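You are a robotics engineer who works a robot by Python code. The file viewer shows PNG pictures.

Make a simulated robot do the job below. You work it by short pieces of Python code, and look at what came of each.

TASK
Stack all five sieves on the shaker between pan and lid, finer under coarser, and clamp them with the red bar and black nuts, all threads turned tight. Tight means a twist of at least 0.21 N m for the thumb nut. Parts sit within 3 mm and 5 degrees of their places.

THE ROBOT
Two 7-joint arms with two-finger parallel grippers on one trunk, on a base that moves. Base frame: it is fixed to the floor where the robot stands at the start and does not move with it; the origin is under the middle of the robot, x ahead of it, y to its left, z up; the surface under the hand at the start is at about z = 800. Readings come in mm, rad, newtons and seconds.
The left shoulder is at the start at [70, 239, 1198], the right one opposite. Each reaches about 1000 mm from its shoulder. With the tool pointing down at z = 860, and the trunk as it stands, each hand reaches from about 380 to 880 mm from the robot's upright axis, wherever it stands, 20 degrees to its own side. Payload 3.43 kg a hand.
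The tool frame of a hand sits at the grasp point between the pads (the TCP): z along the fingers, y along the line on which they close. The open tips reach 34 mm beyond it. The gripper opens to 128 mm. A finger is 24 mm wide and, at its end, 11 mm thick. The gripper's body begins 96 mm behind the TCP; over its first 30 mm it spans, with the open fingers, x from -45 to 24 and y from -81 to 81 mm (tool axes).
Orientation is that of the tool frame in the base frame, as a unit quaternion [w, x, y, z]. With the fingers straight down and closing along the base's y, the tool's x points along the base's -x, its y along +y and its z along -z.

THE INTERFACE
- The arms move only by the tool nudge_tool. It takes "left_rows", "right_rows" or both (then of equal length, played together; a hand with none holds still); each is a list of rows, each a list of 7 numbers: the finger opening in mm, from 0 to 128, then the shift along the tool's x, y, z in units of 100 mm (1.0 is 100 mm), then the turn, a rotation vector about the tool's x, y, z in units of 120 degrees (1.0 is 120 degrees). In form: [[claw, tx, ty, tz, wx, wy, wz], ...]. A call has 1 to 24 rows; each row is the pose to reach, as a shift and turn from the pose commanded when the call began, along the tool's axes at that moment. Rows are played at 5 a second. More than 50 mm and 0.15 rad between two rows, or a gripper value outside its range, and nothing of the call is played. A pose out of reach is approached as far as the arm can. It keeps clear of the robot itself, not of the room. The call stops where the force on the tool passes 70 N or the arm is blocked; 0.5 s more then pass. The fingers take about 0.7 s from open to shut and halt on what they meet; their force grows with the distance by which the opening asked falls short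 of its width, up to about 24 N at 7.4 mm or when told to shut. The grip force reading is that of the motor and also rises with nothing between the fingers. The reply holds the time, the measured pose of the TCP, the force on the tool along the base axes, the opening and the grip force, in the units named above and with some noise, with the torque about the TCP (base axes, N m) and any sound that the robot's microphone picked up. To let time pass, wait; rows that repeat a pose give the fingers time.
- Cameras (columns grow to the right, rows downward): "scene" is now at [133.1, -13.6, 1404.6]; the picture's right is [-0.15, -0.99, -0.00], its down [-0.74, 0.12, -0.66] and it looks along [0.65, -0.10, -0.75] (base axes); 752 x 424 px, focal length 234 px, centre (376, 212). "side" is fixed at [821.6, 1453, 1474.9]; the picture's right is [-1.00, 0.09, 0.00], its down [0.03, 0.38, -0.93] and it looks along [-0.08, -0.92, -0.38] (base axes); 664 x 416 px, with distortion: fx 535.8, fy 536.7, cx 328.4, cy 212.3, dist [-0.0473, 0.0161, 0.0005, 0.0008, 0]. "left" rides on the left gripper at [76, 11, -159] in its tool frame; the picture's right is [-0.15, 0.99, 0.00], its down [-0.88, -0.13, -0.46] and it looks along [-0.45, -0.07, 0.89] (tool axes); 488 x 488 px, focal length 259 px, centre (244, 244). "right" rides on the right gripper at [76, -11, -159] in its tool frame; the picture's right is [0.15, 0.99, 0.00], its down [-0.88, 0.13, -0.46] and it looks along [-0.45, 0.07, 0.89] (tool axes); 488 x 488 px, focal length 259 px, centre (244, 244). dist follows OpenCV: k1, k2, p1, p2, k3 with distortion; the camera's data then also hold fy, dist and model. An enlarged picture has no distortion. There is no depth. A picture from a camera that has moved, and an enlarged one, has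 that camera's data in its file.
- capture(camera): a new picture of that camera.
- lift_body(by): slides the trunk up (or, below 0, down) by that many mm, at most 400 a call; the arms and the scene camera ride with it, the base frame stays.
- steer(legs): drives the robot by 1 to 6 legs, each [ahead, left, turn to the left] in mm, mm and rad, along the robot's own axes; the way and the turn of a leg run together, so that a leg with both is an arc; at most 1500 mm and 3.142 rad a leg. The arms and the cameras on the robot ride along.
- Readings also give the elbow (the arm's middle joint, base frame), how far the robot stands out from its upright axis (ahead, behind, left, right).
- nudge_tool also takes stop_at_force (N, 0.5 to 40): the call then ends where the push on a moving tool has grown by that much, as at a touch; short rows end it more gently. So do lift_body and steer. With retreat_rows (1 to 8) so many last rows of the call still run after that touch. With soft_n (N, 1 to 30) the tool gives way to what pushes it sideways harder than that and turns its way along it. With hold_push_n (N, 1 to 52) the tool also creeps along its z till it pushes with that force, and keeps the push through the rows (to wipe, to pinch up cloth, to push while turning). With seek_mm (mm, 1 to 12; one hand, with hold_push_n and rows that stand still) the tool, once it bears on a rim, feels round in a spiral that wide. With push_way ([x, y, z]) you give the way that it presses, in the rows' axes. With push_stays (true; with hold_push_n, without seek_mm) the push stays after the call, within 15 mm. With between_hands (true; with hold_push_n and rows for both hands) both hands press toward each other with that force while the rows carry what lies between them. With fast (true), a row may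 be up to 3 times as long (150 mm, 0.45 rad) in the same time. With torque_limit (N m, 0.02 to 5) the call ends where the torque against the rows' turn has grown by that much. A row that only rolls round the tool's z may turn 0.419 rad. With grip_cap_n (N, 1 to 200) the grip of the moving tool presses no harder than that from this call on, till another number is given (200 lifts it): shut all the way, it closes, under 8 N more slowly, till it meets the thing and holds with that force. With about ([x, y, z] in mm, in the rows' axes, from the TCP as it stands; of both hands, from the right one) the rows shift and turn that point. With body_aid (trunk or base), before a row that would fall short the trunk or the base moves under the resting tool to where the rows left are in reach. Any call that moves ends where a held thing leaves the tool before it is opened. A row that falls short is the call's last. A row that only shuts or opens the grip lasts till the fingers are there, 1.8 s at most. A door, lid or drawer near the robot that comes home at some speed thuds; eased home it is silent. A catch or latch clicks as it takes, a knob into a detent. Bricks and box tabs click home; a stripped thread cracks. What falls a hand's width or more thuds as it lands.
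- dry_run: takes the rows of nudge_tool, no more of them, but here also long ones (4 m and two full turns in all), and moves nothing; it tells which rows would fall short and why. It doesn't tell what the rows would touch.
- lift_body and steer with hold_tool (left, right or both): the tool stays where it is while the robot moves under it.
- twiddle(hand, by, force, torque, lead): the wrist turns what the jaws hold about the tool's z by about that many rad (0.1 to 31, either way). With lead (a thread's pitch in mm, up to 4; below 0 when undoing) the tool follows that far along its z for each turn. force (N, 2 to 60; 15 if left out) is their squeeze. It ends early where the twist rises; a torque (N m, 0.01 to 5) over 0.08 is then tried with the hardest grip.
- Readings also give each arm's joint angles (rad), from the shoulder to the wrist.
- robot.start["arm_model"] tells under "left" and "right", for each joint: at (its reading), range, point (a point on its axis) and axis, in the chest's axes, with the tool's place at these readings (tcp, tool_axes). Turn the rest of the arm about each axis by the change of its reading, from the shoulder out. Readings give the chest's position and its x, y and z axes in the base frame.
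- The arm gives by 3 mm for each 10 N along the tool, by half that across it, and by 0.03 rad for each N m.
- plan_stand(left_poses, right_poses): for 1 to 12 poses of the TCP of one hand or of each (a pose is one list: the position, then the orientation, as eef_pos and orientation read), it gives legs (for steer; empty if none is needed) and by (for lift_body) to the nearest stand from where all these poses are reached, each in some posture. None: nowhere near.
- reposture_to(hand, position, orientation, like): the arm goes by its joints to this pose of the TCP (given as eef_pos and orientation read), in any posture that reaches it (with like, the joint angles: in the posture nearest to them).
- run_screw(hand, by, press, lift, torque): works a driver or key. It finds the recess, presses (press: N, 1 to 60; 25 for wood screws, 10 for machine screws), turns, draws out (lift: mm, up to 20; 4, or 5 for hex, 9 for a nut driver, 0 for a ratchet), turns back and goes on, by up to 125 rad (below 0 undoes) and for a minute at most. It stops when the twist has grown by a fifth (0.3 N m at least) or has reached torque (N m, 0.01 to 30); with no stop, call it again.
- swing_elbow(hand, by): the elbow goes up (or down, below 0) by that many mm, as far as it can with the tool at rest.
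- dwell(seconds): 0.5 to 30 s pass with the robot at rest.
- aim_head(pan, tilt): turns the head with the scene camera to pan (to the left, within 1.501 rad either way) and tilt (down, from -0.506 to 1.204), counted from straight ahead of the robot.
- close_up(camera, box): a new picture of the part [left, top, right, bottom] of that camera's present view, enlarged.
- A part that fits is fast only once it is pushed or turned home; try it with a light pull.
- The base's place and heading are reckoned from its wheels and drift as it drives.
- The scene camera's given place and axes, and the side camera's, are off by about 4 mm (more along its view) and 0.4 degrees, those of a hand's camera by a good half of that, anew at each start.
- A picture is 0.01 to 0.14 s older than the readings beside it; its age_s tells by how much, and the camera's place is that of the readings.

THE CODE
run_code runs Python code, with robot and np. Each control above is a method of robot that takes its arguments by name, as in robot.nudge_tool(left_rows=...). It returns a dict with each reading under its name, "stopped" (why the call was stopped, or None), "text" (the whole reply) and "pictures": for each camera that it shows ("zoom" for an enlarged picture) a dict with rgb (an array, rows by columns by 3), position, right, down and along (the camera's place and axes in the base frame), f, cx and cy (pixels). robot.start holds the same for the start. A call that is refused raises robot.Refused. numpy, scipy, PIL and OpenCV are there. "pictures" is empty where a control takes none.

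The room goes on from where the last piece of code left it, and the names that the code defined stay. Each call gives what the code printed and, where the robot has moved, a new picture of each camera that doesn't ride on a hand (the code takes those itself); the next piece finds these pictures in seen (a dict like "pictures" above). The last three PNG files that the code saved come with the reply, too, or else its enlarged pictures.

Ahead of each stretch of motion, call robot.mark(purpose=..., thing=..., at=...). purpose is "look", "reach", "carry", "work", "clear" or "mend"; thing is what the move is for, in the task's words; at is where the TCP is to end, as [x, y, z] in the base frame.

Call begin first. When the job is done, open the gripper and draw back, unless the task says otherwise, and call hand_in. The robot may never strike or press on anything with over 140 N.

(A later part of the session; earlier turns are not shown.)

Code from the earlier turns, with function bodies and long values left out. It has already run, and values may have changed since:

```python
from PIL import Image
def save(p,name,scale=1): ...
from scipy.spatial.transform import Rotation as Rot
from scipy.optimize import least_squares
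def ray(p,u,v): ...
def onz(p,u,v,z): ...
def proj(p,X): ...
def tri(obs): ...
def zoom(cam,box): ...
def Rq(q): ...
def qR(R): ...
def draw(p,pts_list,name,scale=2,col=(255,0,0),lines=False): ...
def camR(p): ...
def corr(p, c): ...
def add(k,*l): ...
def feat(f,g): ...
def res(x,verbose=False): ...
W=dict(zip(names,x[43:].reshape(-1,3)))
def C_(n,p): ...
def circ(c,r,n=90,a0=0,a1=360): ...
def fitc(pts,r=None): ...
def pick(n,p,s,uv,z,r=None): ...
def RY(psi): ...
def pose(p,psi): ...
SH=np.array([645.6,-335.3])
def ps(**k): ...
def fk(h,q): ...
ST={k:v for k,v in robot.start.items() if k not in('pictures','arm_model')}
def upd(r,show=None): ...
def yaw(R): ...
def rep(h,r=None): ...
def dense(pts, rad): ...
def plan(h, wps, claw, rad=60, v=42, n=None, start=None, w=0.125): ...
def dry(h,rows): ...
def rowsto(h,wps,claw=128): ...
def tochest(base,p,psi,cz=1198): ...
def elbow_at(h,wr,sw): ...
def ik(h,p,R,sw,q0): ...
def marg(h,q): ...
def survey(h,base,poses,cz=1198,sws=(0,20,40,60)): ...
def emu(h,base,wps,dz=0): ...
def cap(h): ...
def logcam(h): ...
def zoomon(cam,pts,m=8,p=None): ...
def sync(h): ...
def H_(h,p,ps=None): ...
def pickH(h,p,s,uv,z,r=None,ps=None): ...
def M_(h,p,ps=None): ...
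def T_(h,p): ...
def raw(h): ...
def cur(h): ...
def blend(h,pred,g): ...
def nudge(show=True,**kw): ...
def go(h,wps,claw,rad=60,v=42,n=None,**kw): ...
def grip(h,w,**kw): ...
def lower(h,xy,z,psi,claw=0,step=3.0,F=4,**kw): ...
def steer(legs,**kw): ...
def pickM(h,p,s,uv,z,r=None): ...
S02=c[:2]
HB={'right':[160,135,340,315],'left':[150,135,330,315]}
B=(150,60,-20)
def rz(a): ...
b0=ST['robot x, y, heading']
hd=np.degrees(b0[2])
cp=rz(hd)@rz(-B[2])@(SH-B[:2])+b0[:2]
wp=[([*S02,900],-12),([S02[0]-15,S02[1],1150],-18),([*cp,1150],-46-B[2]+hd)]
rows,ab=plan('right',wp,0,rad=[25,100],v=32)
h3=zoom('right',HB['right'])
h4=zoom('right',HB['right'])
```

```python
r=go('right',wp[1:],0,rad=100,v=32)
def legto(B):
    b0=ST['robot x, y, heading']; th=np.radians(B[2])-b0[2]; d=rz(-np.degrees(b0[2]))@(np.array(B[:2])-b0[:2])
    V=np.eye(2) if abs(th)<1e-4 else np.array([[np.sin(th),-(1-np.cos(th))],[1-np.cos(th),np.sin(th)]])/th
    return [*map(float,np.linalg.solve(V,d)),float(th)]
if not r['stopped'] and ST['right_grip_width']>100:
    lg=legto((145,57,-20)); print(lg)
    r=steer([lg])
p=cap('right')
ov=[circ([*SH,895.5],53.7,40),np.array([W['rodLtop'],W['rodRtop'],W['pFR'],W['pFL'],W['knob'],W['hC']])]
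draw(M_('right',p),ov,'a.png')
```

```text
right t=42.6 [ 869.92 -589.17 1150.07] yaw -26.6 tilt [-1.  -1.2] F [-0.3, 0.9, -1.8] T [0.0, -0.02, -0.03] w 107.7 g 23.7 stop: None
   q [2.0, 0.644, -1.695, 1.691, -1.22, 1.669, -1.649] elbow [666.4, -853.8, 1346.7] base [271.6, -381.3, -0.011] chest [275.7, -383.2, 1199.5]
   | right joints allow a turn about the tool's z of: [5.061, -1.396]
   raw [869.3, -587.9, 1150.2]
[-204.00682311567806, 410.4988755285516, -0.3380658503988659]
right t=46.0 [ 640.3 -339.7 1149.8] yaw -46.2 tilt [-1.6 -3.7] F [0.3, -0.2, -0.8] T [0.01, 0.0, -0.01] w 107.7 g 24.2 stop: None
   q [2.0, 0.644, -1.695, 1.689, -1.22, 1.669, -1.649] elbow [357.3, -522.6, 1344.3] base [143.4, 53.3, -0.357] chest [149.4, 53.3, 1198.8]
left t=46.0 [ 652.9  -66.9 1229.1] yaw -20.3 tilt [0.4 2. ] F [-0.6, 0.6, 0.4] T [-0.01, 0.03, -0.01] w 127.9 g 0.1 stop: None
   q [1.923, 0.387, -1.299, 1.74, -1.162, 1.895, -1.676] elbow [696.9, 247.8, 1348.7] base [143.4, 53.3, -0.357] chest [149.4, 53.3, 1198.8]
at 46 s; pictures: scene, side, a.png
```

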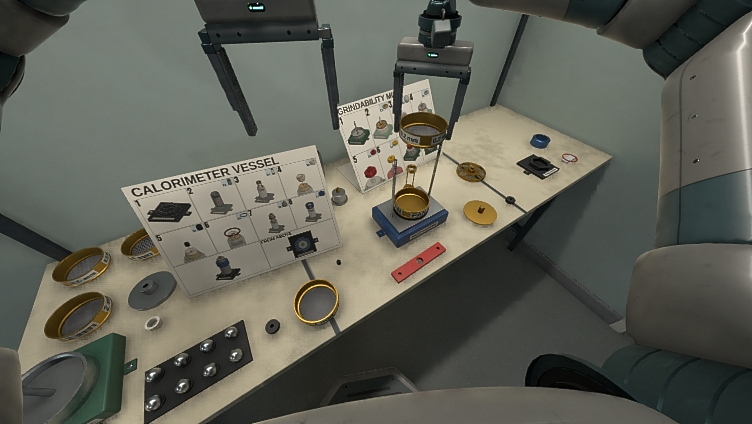

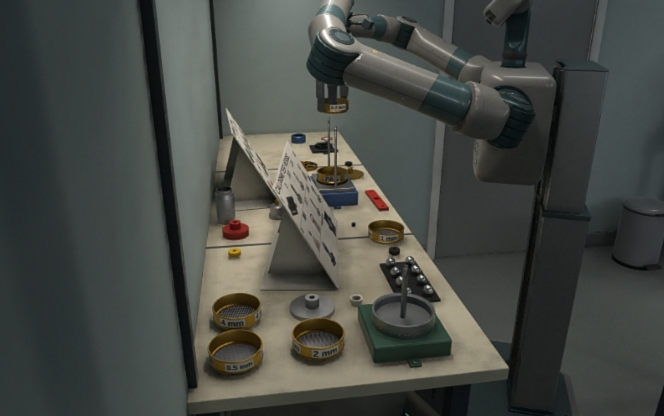

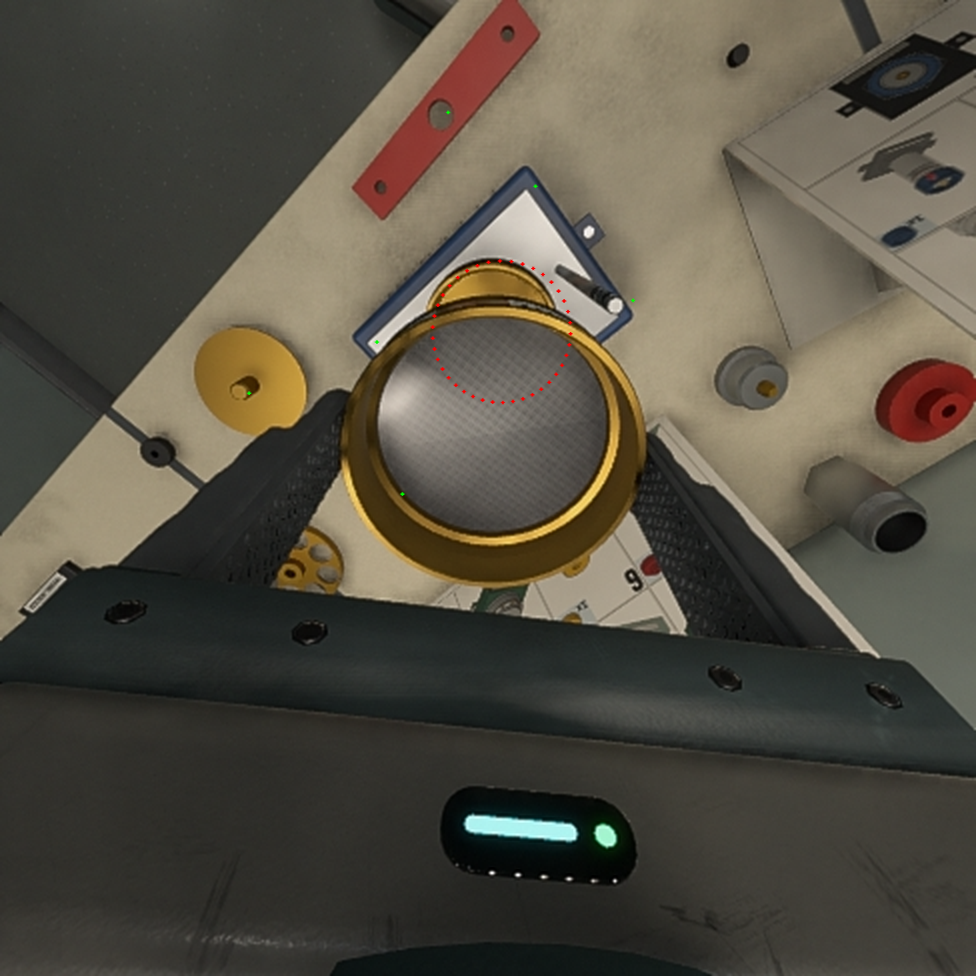

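```python
m1=zoom('right',[100,0,330,230]); save(m1,'a.png',2)
m2=zoom('scene',[350,150,560,290]); save(m2,'b.png',2)
pl=cap('left'); save(pl,'c.png',2)
```

```text
at 46 s; pictures: a.png, b.png, c.png
```

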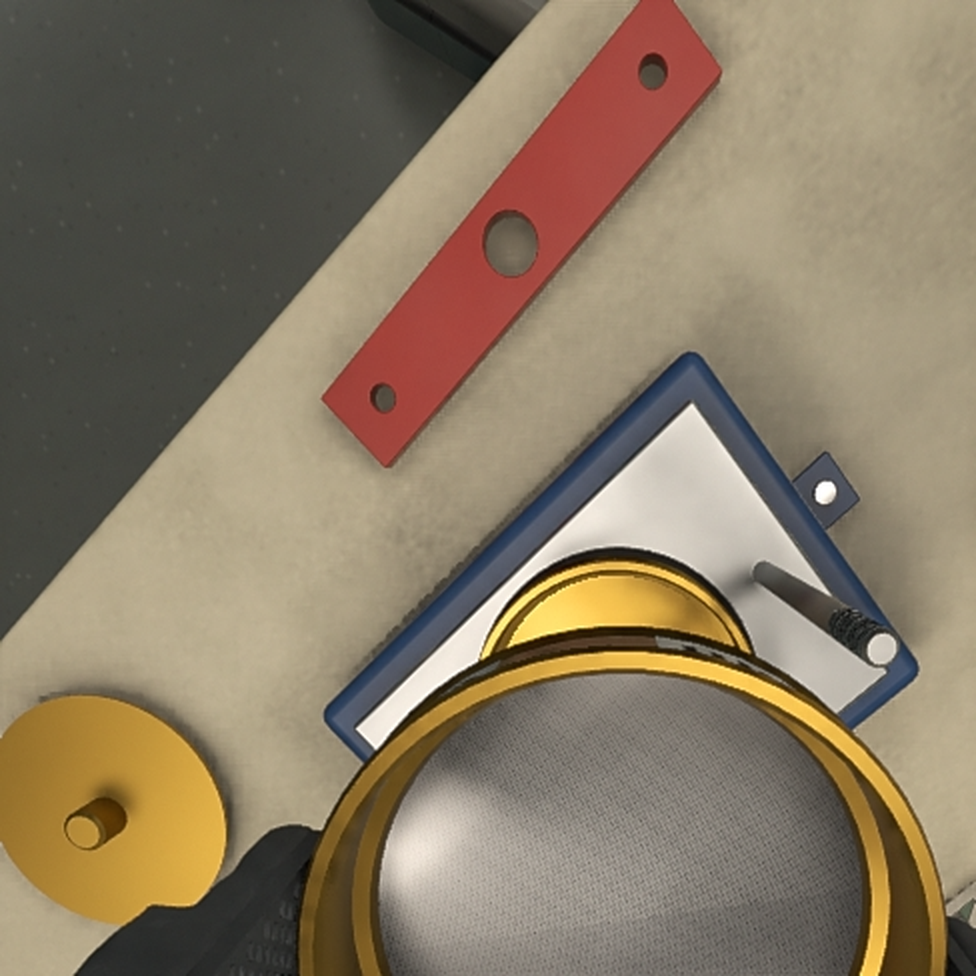

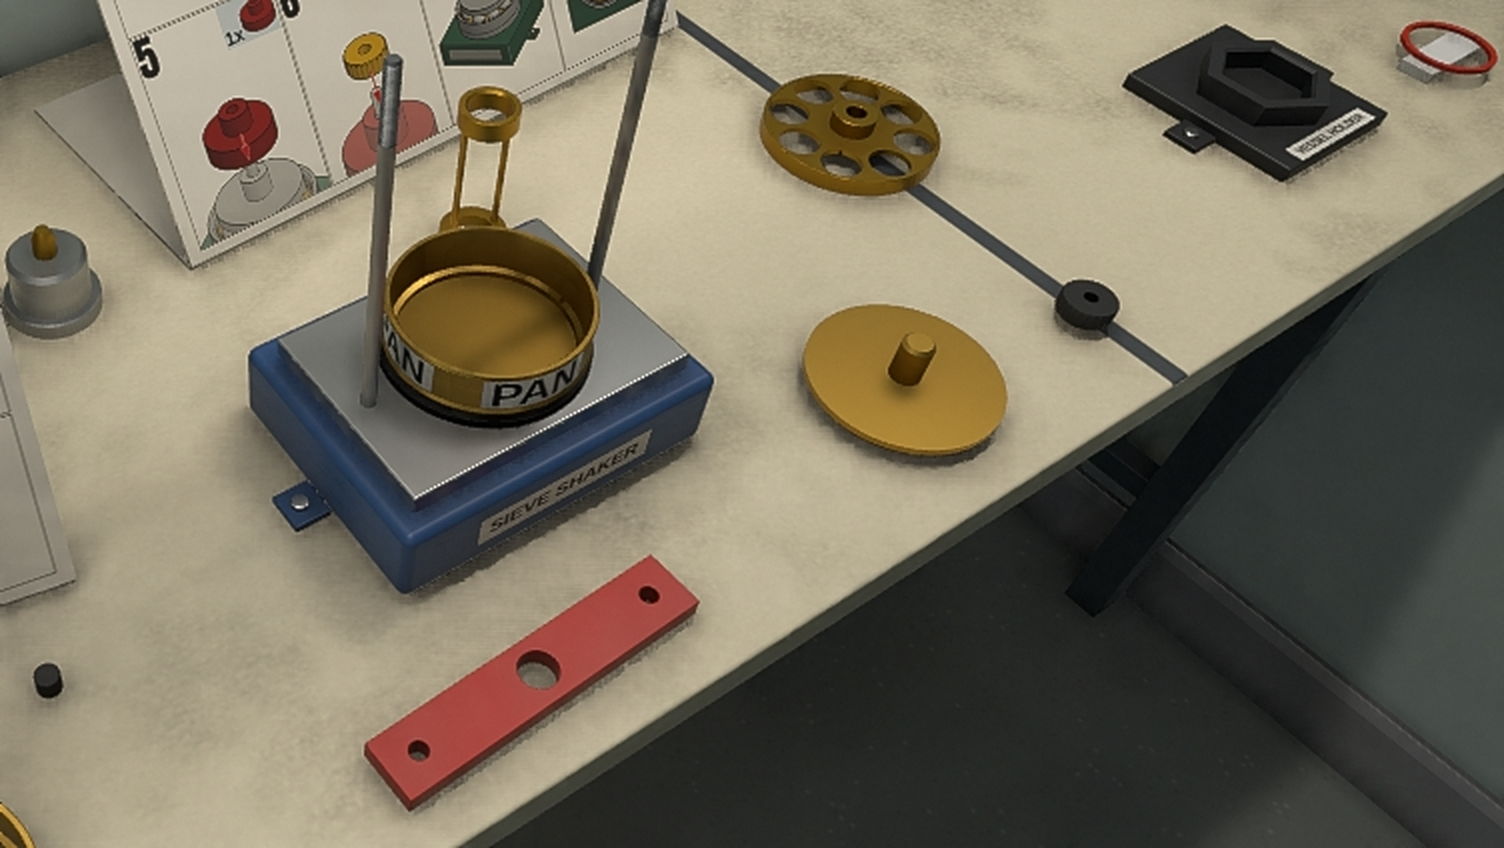

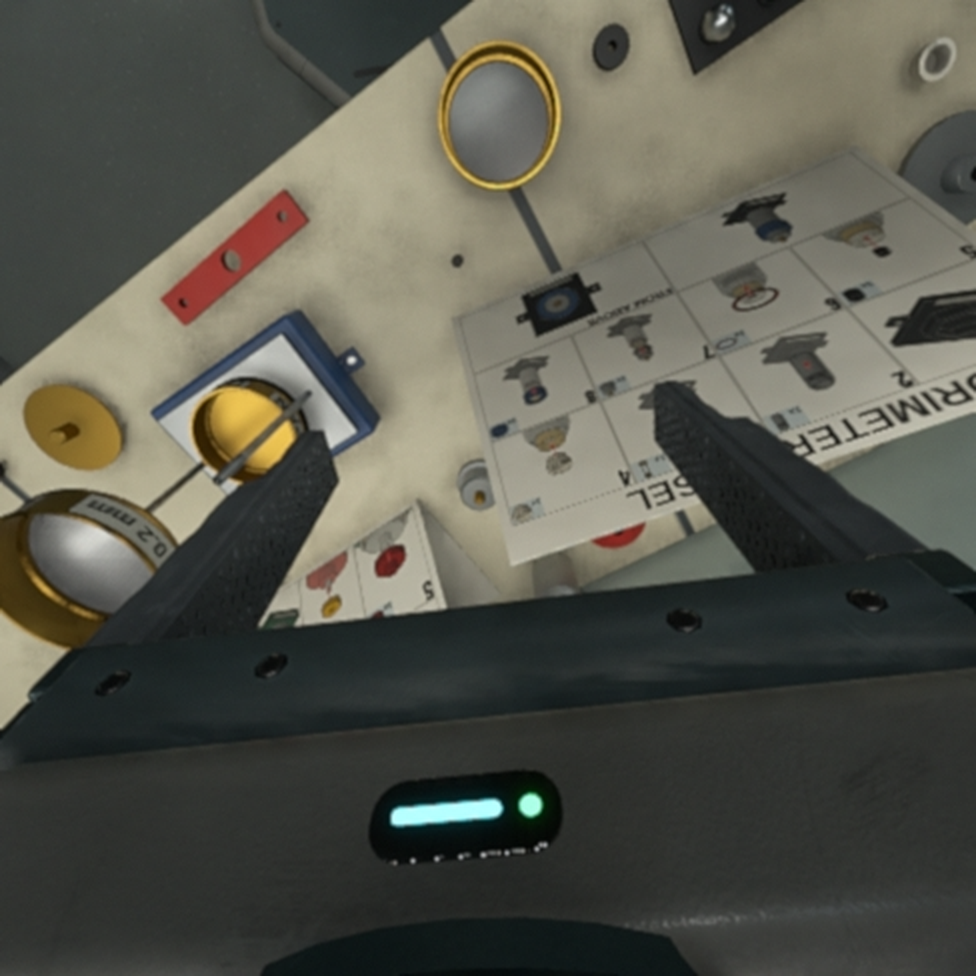

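```python
def loc(q,l,s=2,WW=None):
    WW=WW or W
    A=np.array([WW[k][:2] for k,u,v in l]);Bm=np.array([onz(q,u/s,v/s,WW[k][2])[:2] for k,u,v in l])
    f=lambda x:((A-SH)@rz(x[2]).T+SH+x[:2]-Bm).ravel()
    so=least_squares(f,[0,0,0]); print(so.x,'res',so.fun.reshape(-1,2).round(1).tolist()); return so.x
lr=[('hL',653,72),('hC',510,243),('hR',383,398),('pFL',693,401),('pFR',355,728),('scrL',826,492),('rodLtop',881,648),('knob',84,831)]
a=loc(C_('right',m1),lr); b=loc(H_('right',m1),lr)
c=loc(C_('scene',m2),[('hL',418,750),('hC',538,669),('hR',648,594),('pFL',415,499),('pFR',687,354),('scrL',300,501),('rodLtop',393,60),('knob',918,343),('nut2',1091,297),('pellet',47,675)])
d=loc(M_('left',pl),[('hL',282,216),('hC',230.5,260),('hR',182,303),('scrL',351,358),('nut1',612.5,44),('pellet',457,261)])
```

```text
[-3.9  -7.88 -0.73] res [[-0.3, 0.3], [0.1, 0.2], [-0.1, 0.1], [0.2, -0.3], [-0.2, 0.4], [0.0, -0.4], [0.0, -0.0], [0.3, -0.3]]
[-3.21 -6.83 -0.67] res [[-0.5, 0.4], [-0.1, 0.2], [-0.2, 0.1], [0.2, -0.3], [-0.2, 0.5], [-0.2, -0.5], [0.7, -0.1], [0.3, -0.2]]
[-5.25 -7.03 -0.69] res [[-0.2, -0.1], [-0.3, 0.2], [-0.2, -0.0], [0.1, 0.4], [-0.5, 0.1], [-0.3, 0.4], [0.8, -0.1], [0.0, -1.0], [0.2, -0.1], [0.4, 0.2]]
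[-5.25 -7.01 -0.62] res [[-0.8, -0.3], [-0.0, -0.4], [-0.3, 0.9], [1.7, -0.8], [0.1, 0.2], [-0.6, 0.4]]
at 46 s; pictures: none, as the robot has not moved
```

```python
W0={k:v.copy() for k,v in W.items()}
W['s05']=np.array([925.5,563.5,833.5]);W['s1']=np.array([520.7,23.5,833.5]);W['s2']=np.array([759.5,535,833.5]);W['s4']=np.array([932.8,415,833.5])
def shiftmap(x):
    global SH
    for k in W: W[k]=np.array([*((W[k][:2]-SH)@rz(x[2]).T+SH+x[:2]),W[k][2]])
    SH=SH+x[:2]
shiftmap(np.array([-3.9,-7.3,-0.69])); print(SH)
tg=SH+[-0.4,-0.4]
r=go('right',[([*tg,1110],-46.5),([*tg,950],-46.5)],0,rad=20,v=30)
ov=[circ([*SH,895.5],53.7,60),np.array([W['rodLtop'],W['rodRtop'],W['pFR'],W['pFL'],W['scrL']])]
h2=zoom('right',[110,20,400,310]); draw(M_('right',h2),ov,'a.png')
s2=zoomon('side',np.vstack([circ([*SH,860],80),circ([*SH,950],80)]),m=6); save(s2,'b.png',1.5)
```

```text
[ 641.7 -342.6]
right t=48.3 [ 640.53 -343.59  949.96] yaw -46.6 tilt [-0.7  1.8] F [-0.1, 0.3, -0.6] T [-0.02, -0.01, 0.03] w 107.7 g 24.7 stop: None
   q [1.717, 0.684, -1.806, 1.806, -1.494, 1.401, -1.58] elbow [370.2, -544.1, 1241.3] base [143.4, 53.3, -0.359] chest [149.4, 53.4, 1198.6]
   | right joints allow a turn about the tool's z of: [4.538, -1.396]
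   raw [639.1, -344.7, 949.9]
at 48 s; pictures: scene, side, a.png, b.png
```

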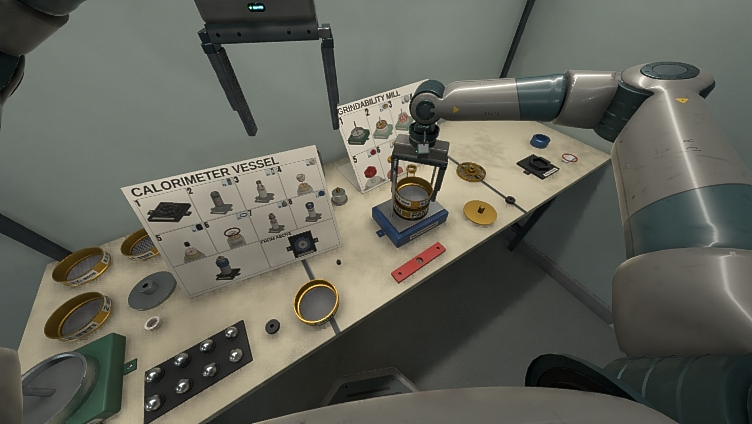

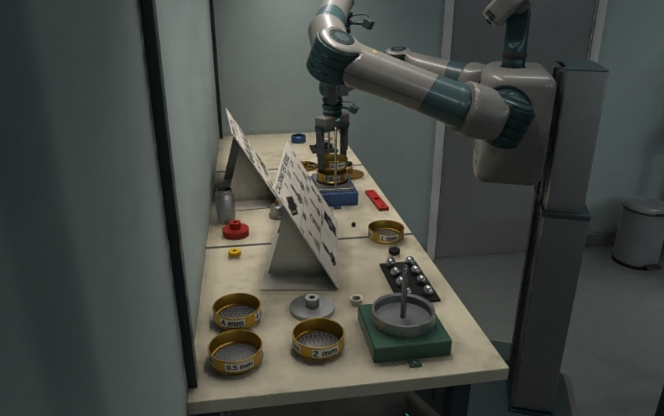

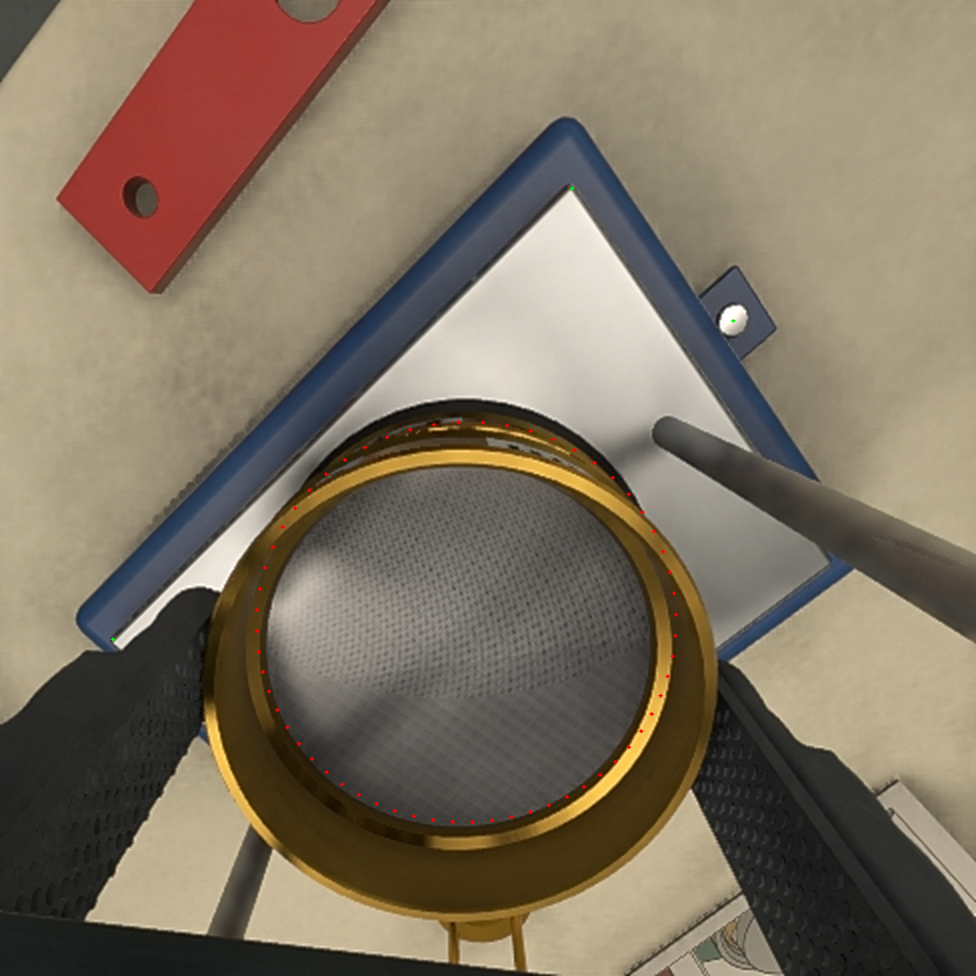

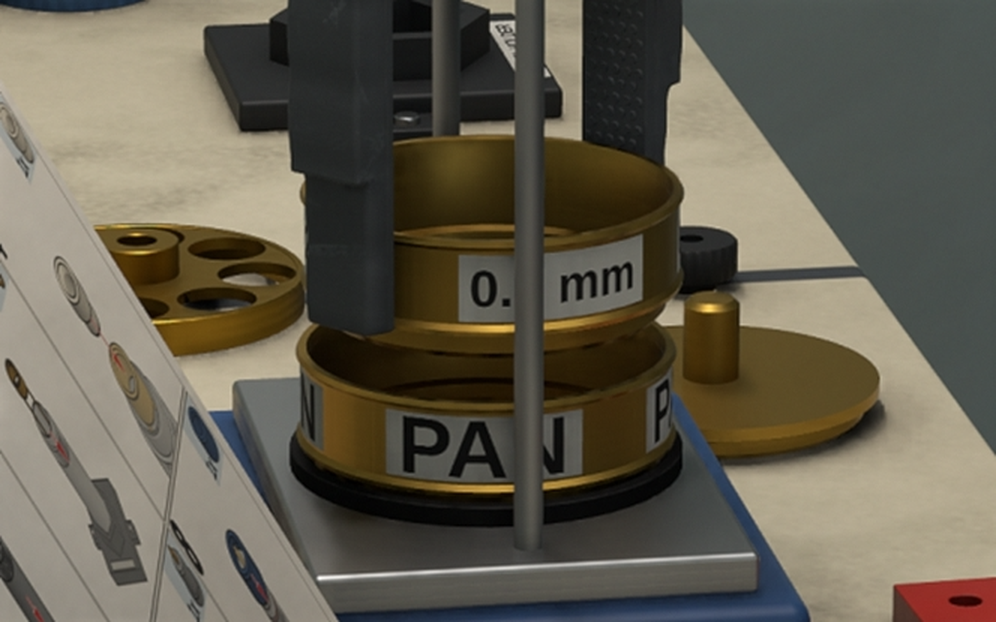

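```python
r=lower('right',[641.8,-342.9],926,-46.5)
SHside=np.array([645.6,-335.3])
def stackpics(top):
    s2=zoomon('side',np.vstack([circ([*SHside,860],75),circ([*SHside,top+15],75)]),m=6); save(s2,'a.png',1.5)
    s3=zoomon('scene',np.vstack([circ([*SH,860],75),circ([*SH,top+15],75)]),m=6); save(s3,'b.png',1.5); return s2,s3
_=stackpics(925)
```

```text
right t=50.5 [ 640.  -342.9  931.7] yaw -46.7 tilt [-2.1  5.3] F [0.1, -0.1, -1.9] T [0.0, 0.04, 0.05] w 107.7 g 24.2 stop: stopped in row 8 (right hand): the force on the tool changed by as much as was asked; the commanded pose now lies on the row's line, as far along as the tool got
   q [1.695, 0.675, -1.831, 1.801, -1.517, 1.368, -1.576] elbow [371.3, -542.8, 1233.0] base [143.4, 53.3, -0.359] chest [149.3, 53.7, 1199.2]
   | right joints allow a turn about the tool's z of: [4.538, -1.396]
   | stopped in row 8 (right hand): the force on the tool changed by as much as was asked; the commanded pose now lies on the row's line, as far along as the tool got
   raw [640.0, -342.9, 931.7]
at 50 s; pictures: scene, side, a.png, b.png
```

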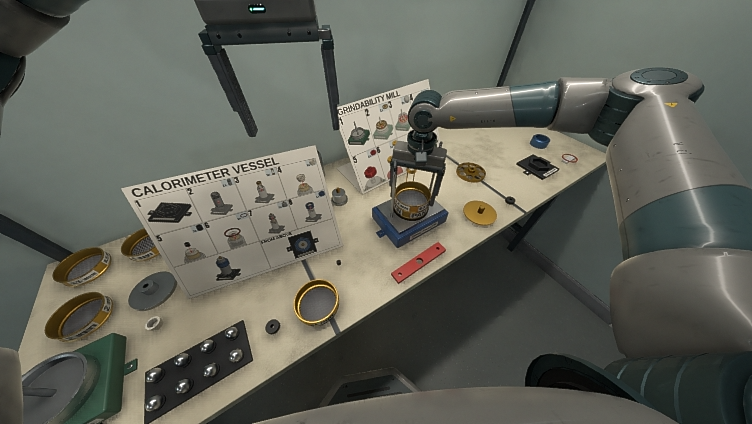

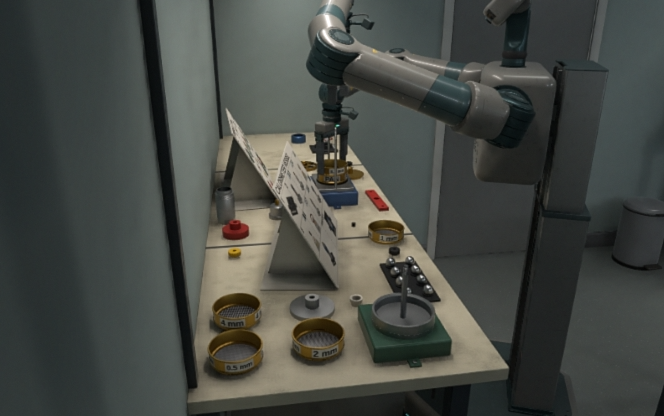

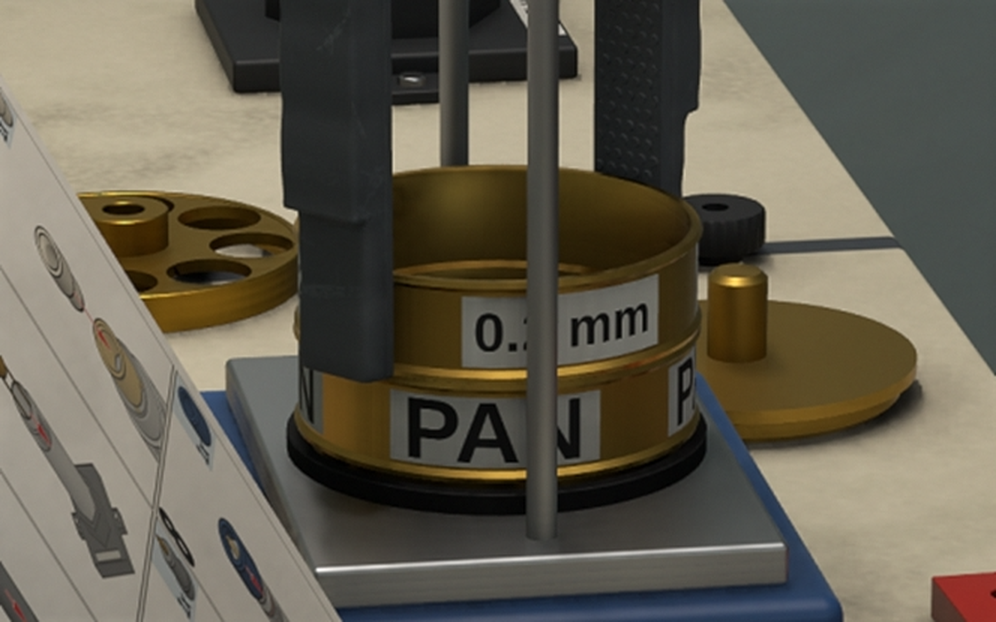

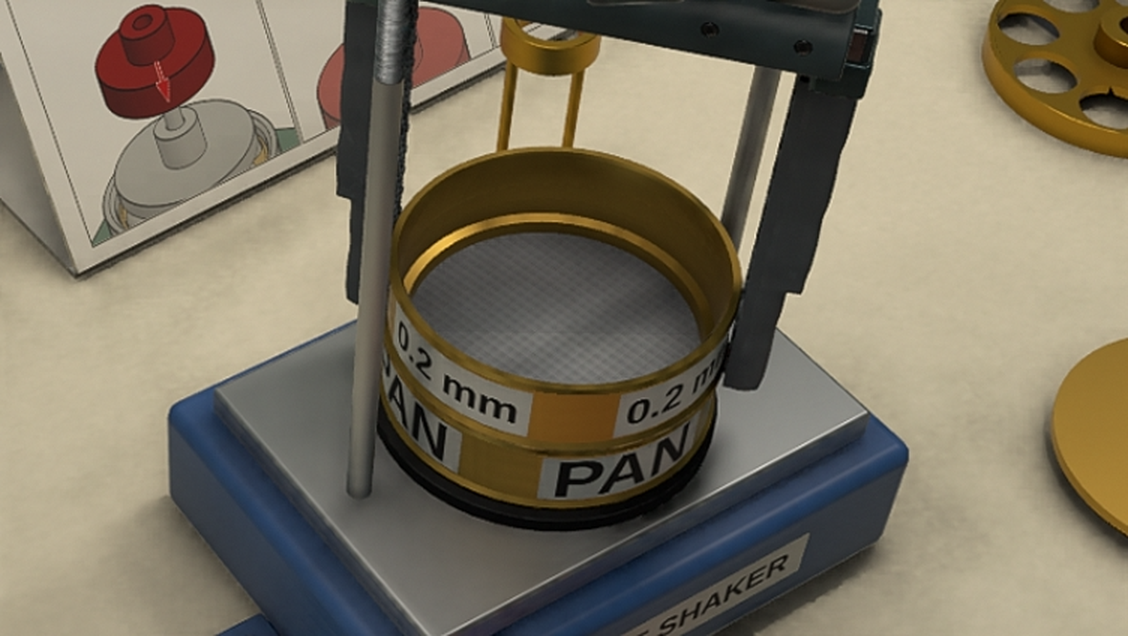

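```python
LID=W['knob'][:2].copy(); print(LID)
robot.mark(purpose='clear',thing='0.2 mm sieve',at=[float(LID[0]),float(LID[1]),1050])
r=grip('right',122)
wp=[([*SH,1165],-46.5),([570,-520,1150],-46.5),([*LID,1050],-46.5)]
rows,ab=plan('right',wp,122,rad=[45,70],v=40)
for i,a in enumerate(ab):
    if i>len(ab)-6: rows[i][0]=60
print(ab); print(dry('right',rows))
r=nudge(right_rows=rows)
m2=zoom('scene',[30,220,200,350]); draw(C_('scene',m2),[circ(W[k],53.7,40) for k in('s05','s2','s4')],'a.png',2)
m3=zoom('scene',[255,270,350,340]); draw(C_('scene',m3),[circ(W['s1'],53.7,40),circ(W['nut1'],15.6,20)],'b.png',1.5)
```

```text
[ 544.9 -567. ]
right t=50.9 [ 640.49 -342.44  931.42] yaw -46.7 tilt [-2.9  3.3] F [-0.1, -0.1, 0.0] T [0.0, 0.02, 0.0] w 122.6 g 0.2 stop: None
   q [1.695, 0.67, -1.831, 1.798, -1.517, 1.372, -1.574] elbow [374.0, -543.5, 1238.8] base [143.4, 53.3, -0.359] chest [149.1, 53.9, 1199.3]
   | right joints allow a turn about the tool's z of: [4.538, -1.396]
   raw [641.4, -341.6, 930.9]
[[ 640.54 -342.45  941.21  -46.66]
 [ 640.69 -342.47  970.56  -46.64]
 [ 640.9  -342.5  1009.71  -46.61]
 [ 641.1  -342.52 1048.85  -46.58]
 [ 641.3  -342.55 1087.99  -46.56]
 [ 641.39 -342.87 1127.13  -46.53]
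 [ 634.15 -361.22 1158.49  -46.5 ]
 [ 619.67 -397.1  1160.39  -46.5 ]
 [ 605.05 -433.28 1157.33  -46.5 ]
 [ 590.42 -469.37 1153.53  -46.5 ]
 [ 576.06 -503.35 1140.94  -46.5 ]
 [ 563.41 -531.24 1116.87  -46.5 ]
 [ 553.57 -550.76 1084.55  -46.5 ]
 [ 547.07 -562.94 1058.64  -46.5 ]
 [ 544.9  -567.   1050.    -46.5 ]]
every row is in reach
right t=54.4 [ 545.07 -567.   1050.21] yaw -46.3 tilt [-0.2 -2.2] F [-1.0, 0.6, 1.1] T [0.0, -0.04, 0.02] w 60.6 g 0.0 stop: None
   q [1.887, 1.079, -1.775, 1.681, -1.426, 1.628, -2.103] elbow [207.5, -606.4, 1266.8] base [143.4, 53.3, -0.359] chest [149.7, 54.4, 1199.8]
   | right joints allow a turn about the tool's z of: [5.061, -0.873]
   raw [545.4, -567.0, 1050.6]
at 54 s; pictures: scene, side, a.png, b.png
```

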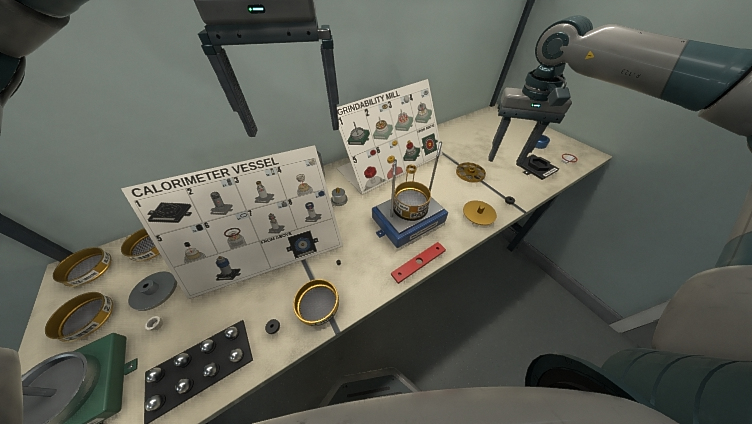

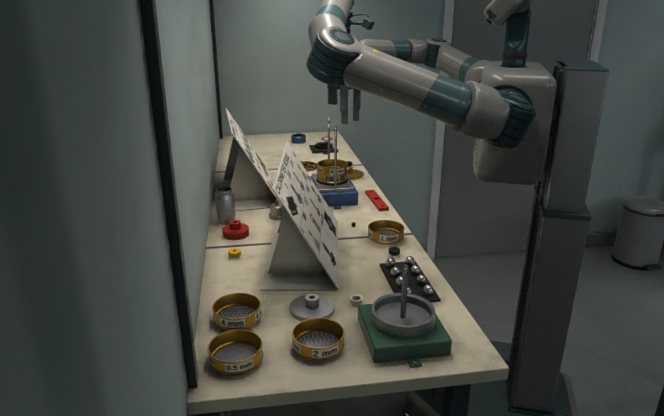

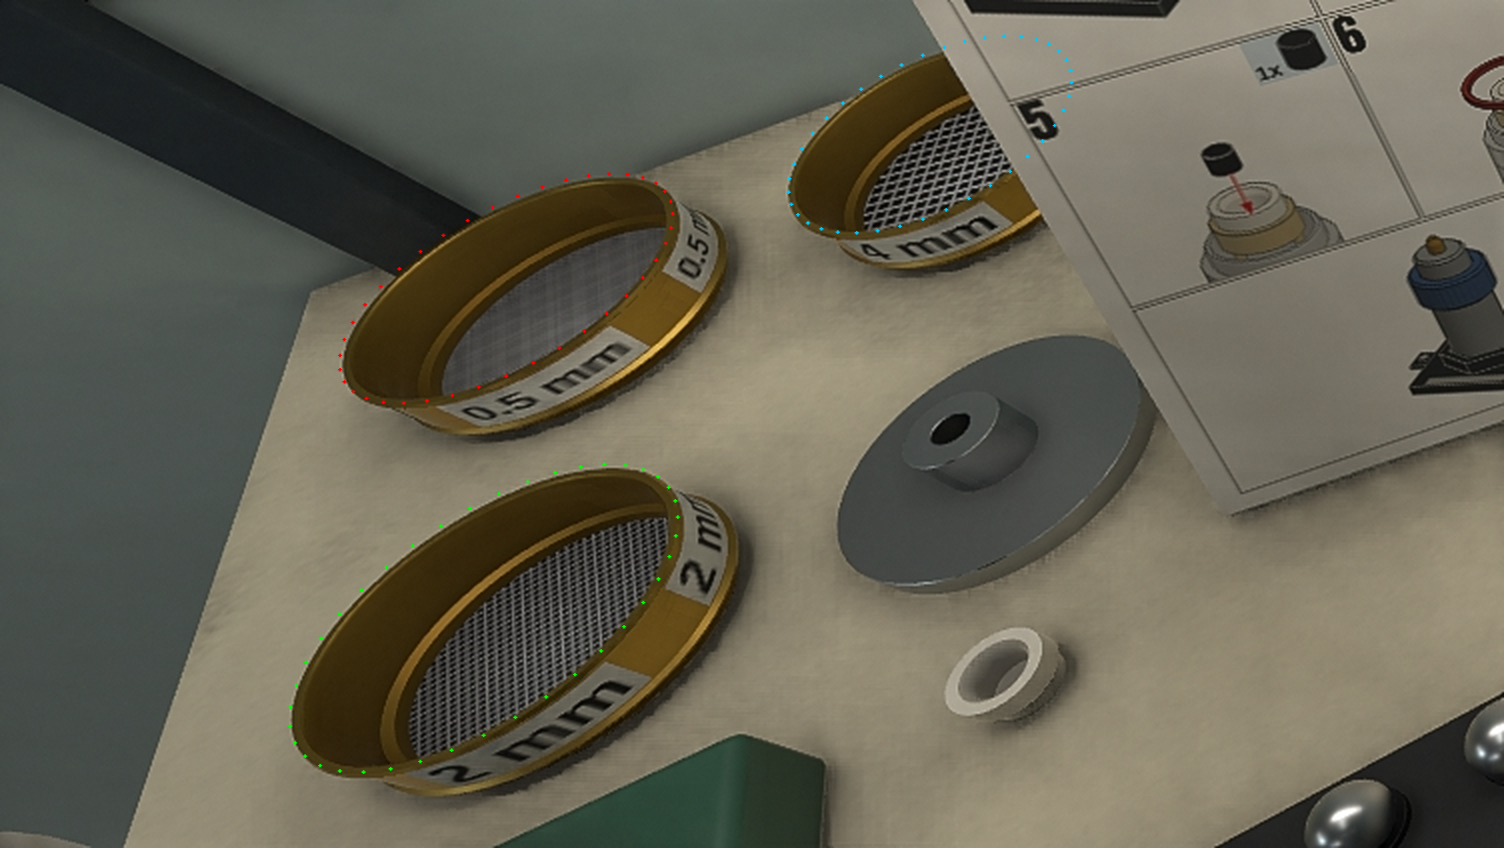

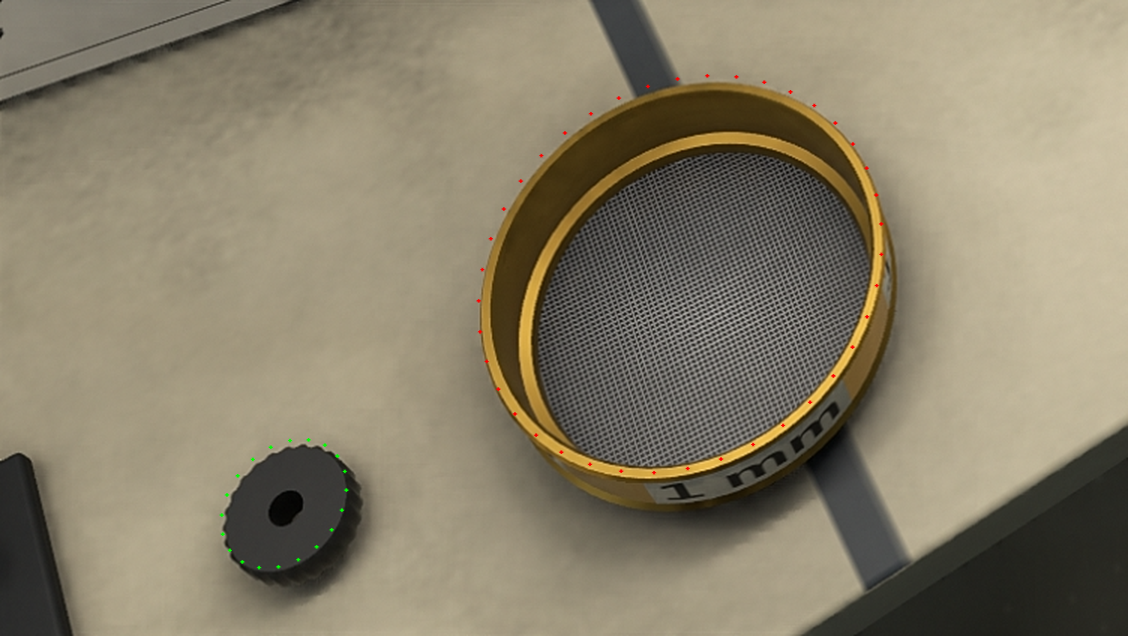

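```python
print(W['s05'],pick('scene',m2,2,[(342,370),(612,177),(679,220),(400,408),(467,222),(565,355)],833,53.8)[0])
print(W['s2'],pick('scene',m2,2,[(291,720),(603,468),(682,520),(355,778),(441,528),(550,705)],833,53.8)[0])
print(W['s4'],pick('scene',m2,2,[(788,192),(840,238),(861,93),(944,55),(1010,177)],833,53.8)[0])
print(W['s1'],pick('scene',m3,1.5,[(480,320),(718,83),(885,235),(650,478)],833,53.8)[0])
q=C_('scene',m2); print('wall',onz(q,310/2,291/2,798),onz(q,835/2,101/2,798),'post',onz(q,388/2,273/2,798),'poster',onz(q,1234/2,514/2,798), onz(C_('scene',seen['scene']),121,188,1062))
S05=np.array([930.0,550.5])
wp=[([905,540,1150],12),([*S05,960],10),([*S05,880],10)]
rows,ab=plan('left',wp,128,rad=[110,30],v=44); print(ab); print(dry('left',rows))
```

```text
[932.4  552.76 833.5 ] [929.71 551.14  54.82]
[766.07 526.27 833.5 ] [763.97 525.43  54.5 ]
[937.91 404.19 833.5 ] [935.17 404.37  49.86]
[521.13  17.68 833.5 ] [519.33  17.74  53.56]
wall [1012.87  665.34  798.  ] [1024.01  473.67  798.  ] post [1007.61  637.55  798.  ] poster [698.94 307.86 798.  ] [ 850.75  293.83 1062.  ]
[[ 656.84  -57.01 1227.82  -19.76]
 [ 669.15  -27.39 1223.96  -18.18]
 [ 685.56   12.1  1218.81  -16.08]
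 [ 701.98   51.58 1213.66  -13.98]
 [ 718.39   91.07 1208.52  -11.88]
 [ 734.81  130.56 1203.37   -9.78]
 [ 751.22  170.05 1198.22   -7.68]
 [ 767.63  209.53 1193.08   -5.58]
 [ 784.05  249.02 1187.93   -3.48]
 [ 800.46  288.51 1182.78   -1.38]
 [ 816.88  327.99 1177.63    0.72]
 [ 833.29  367.48 1172.49    2.82]
 [ 849.7   406.97 1167.34    4.92]
 [ 866.12  446.43 1162.05    7.05]
 [ 882.63  484.54 1151.03   10.09]
 [ 898.26  517.28 1128.28   11.82]
 [ 910.51  538.22 1093.09   11.41]
 [ 917.97  545.45 1051.46   10.96]
 [ 923.58  547.8  1008.82   10.51]
 [ 928.58  549.9   966.1    10.  ]
 [ 930.    550.5   923.07   10.  ]
 [ 930.    550.5   890.77   10.  ]
 [ 930.    550.5   880.     10.  ]]
every row is in reach
at 54 s; pictures: scene, side
```

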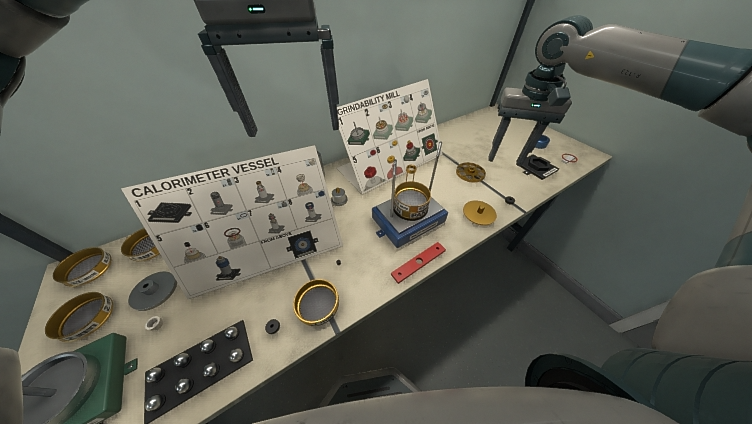

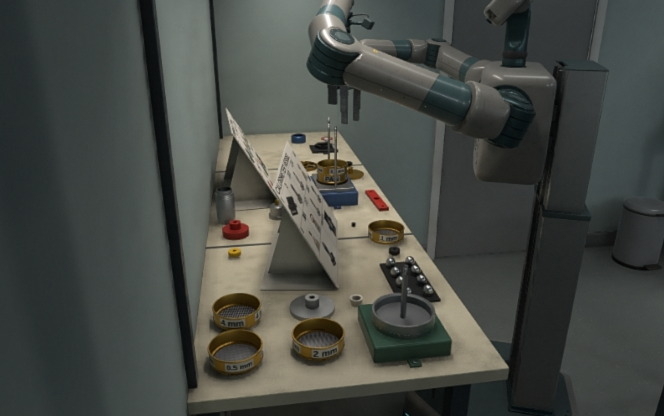

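```python
robot.mark(purpose='reach',thing='0.5 mm sieve',at=[930,550,842])
r=go('left',[([905,540,1150],12),([*S05,960],10)],128,rad=110,v=44)
p=cap('left'); draw(M_('left',p),[circ([*S05,833.5],53.7,40),circ([764,525.4,833.5],53.7,40),circ([935.5,403.5,833.5],53.7,40)],'a.png')
h2=zoom('left',[30,105,330,330]); draw(M_('left',h2),[circ([*S05,833.5],53.7,40),circ([935.5,403.5,833.5],53.7,40)],'b.png')
```

```text
left t=59.8 [930.   550.81 959.83] yaw 10.0 tilt [-1.3 -1.5] F [-0.2, -0.2, -0.4] T [0.02, 0.03, 0.02] w 127.9 g 0.0 stop: None
   q [1.691, 1.244, -1.773, 1.037, -1.489, 1.515, -2.826] elbow [588.3, 568.4, 1214.2] base [143.4, 53.3, -0.359] chest [148.9, 55.1, 1200.5]
   | left joints allow a turn about the tool's z of: [0.175, -5.76]
   raw [930.0, 551.4, 959.5]
at 60 s; pictures: scene, side, a.png, b.png
```

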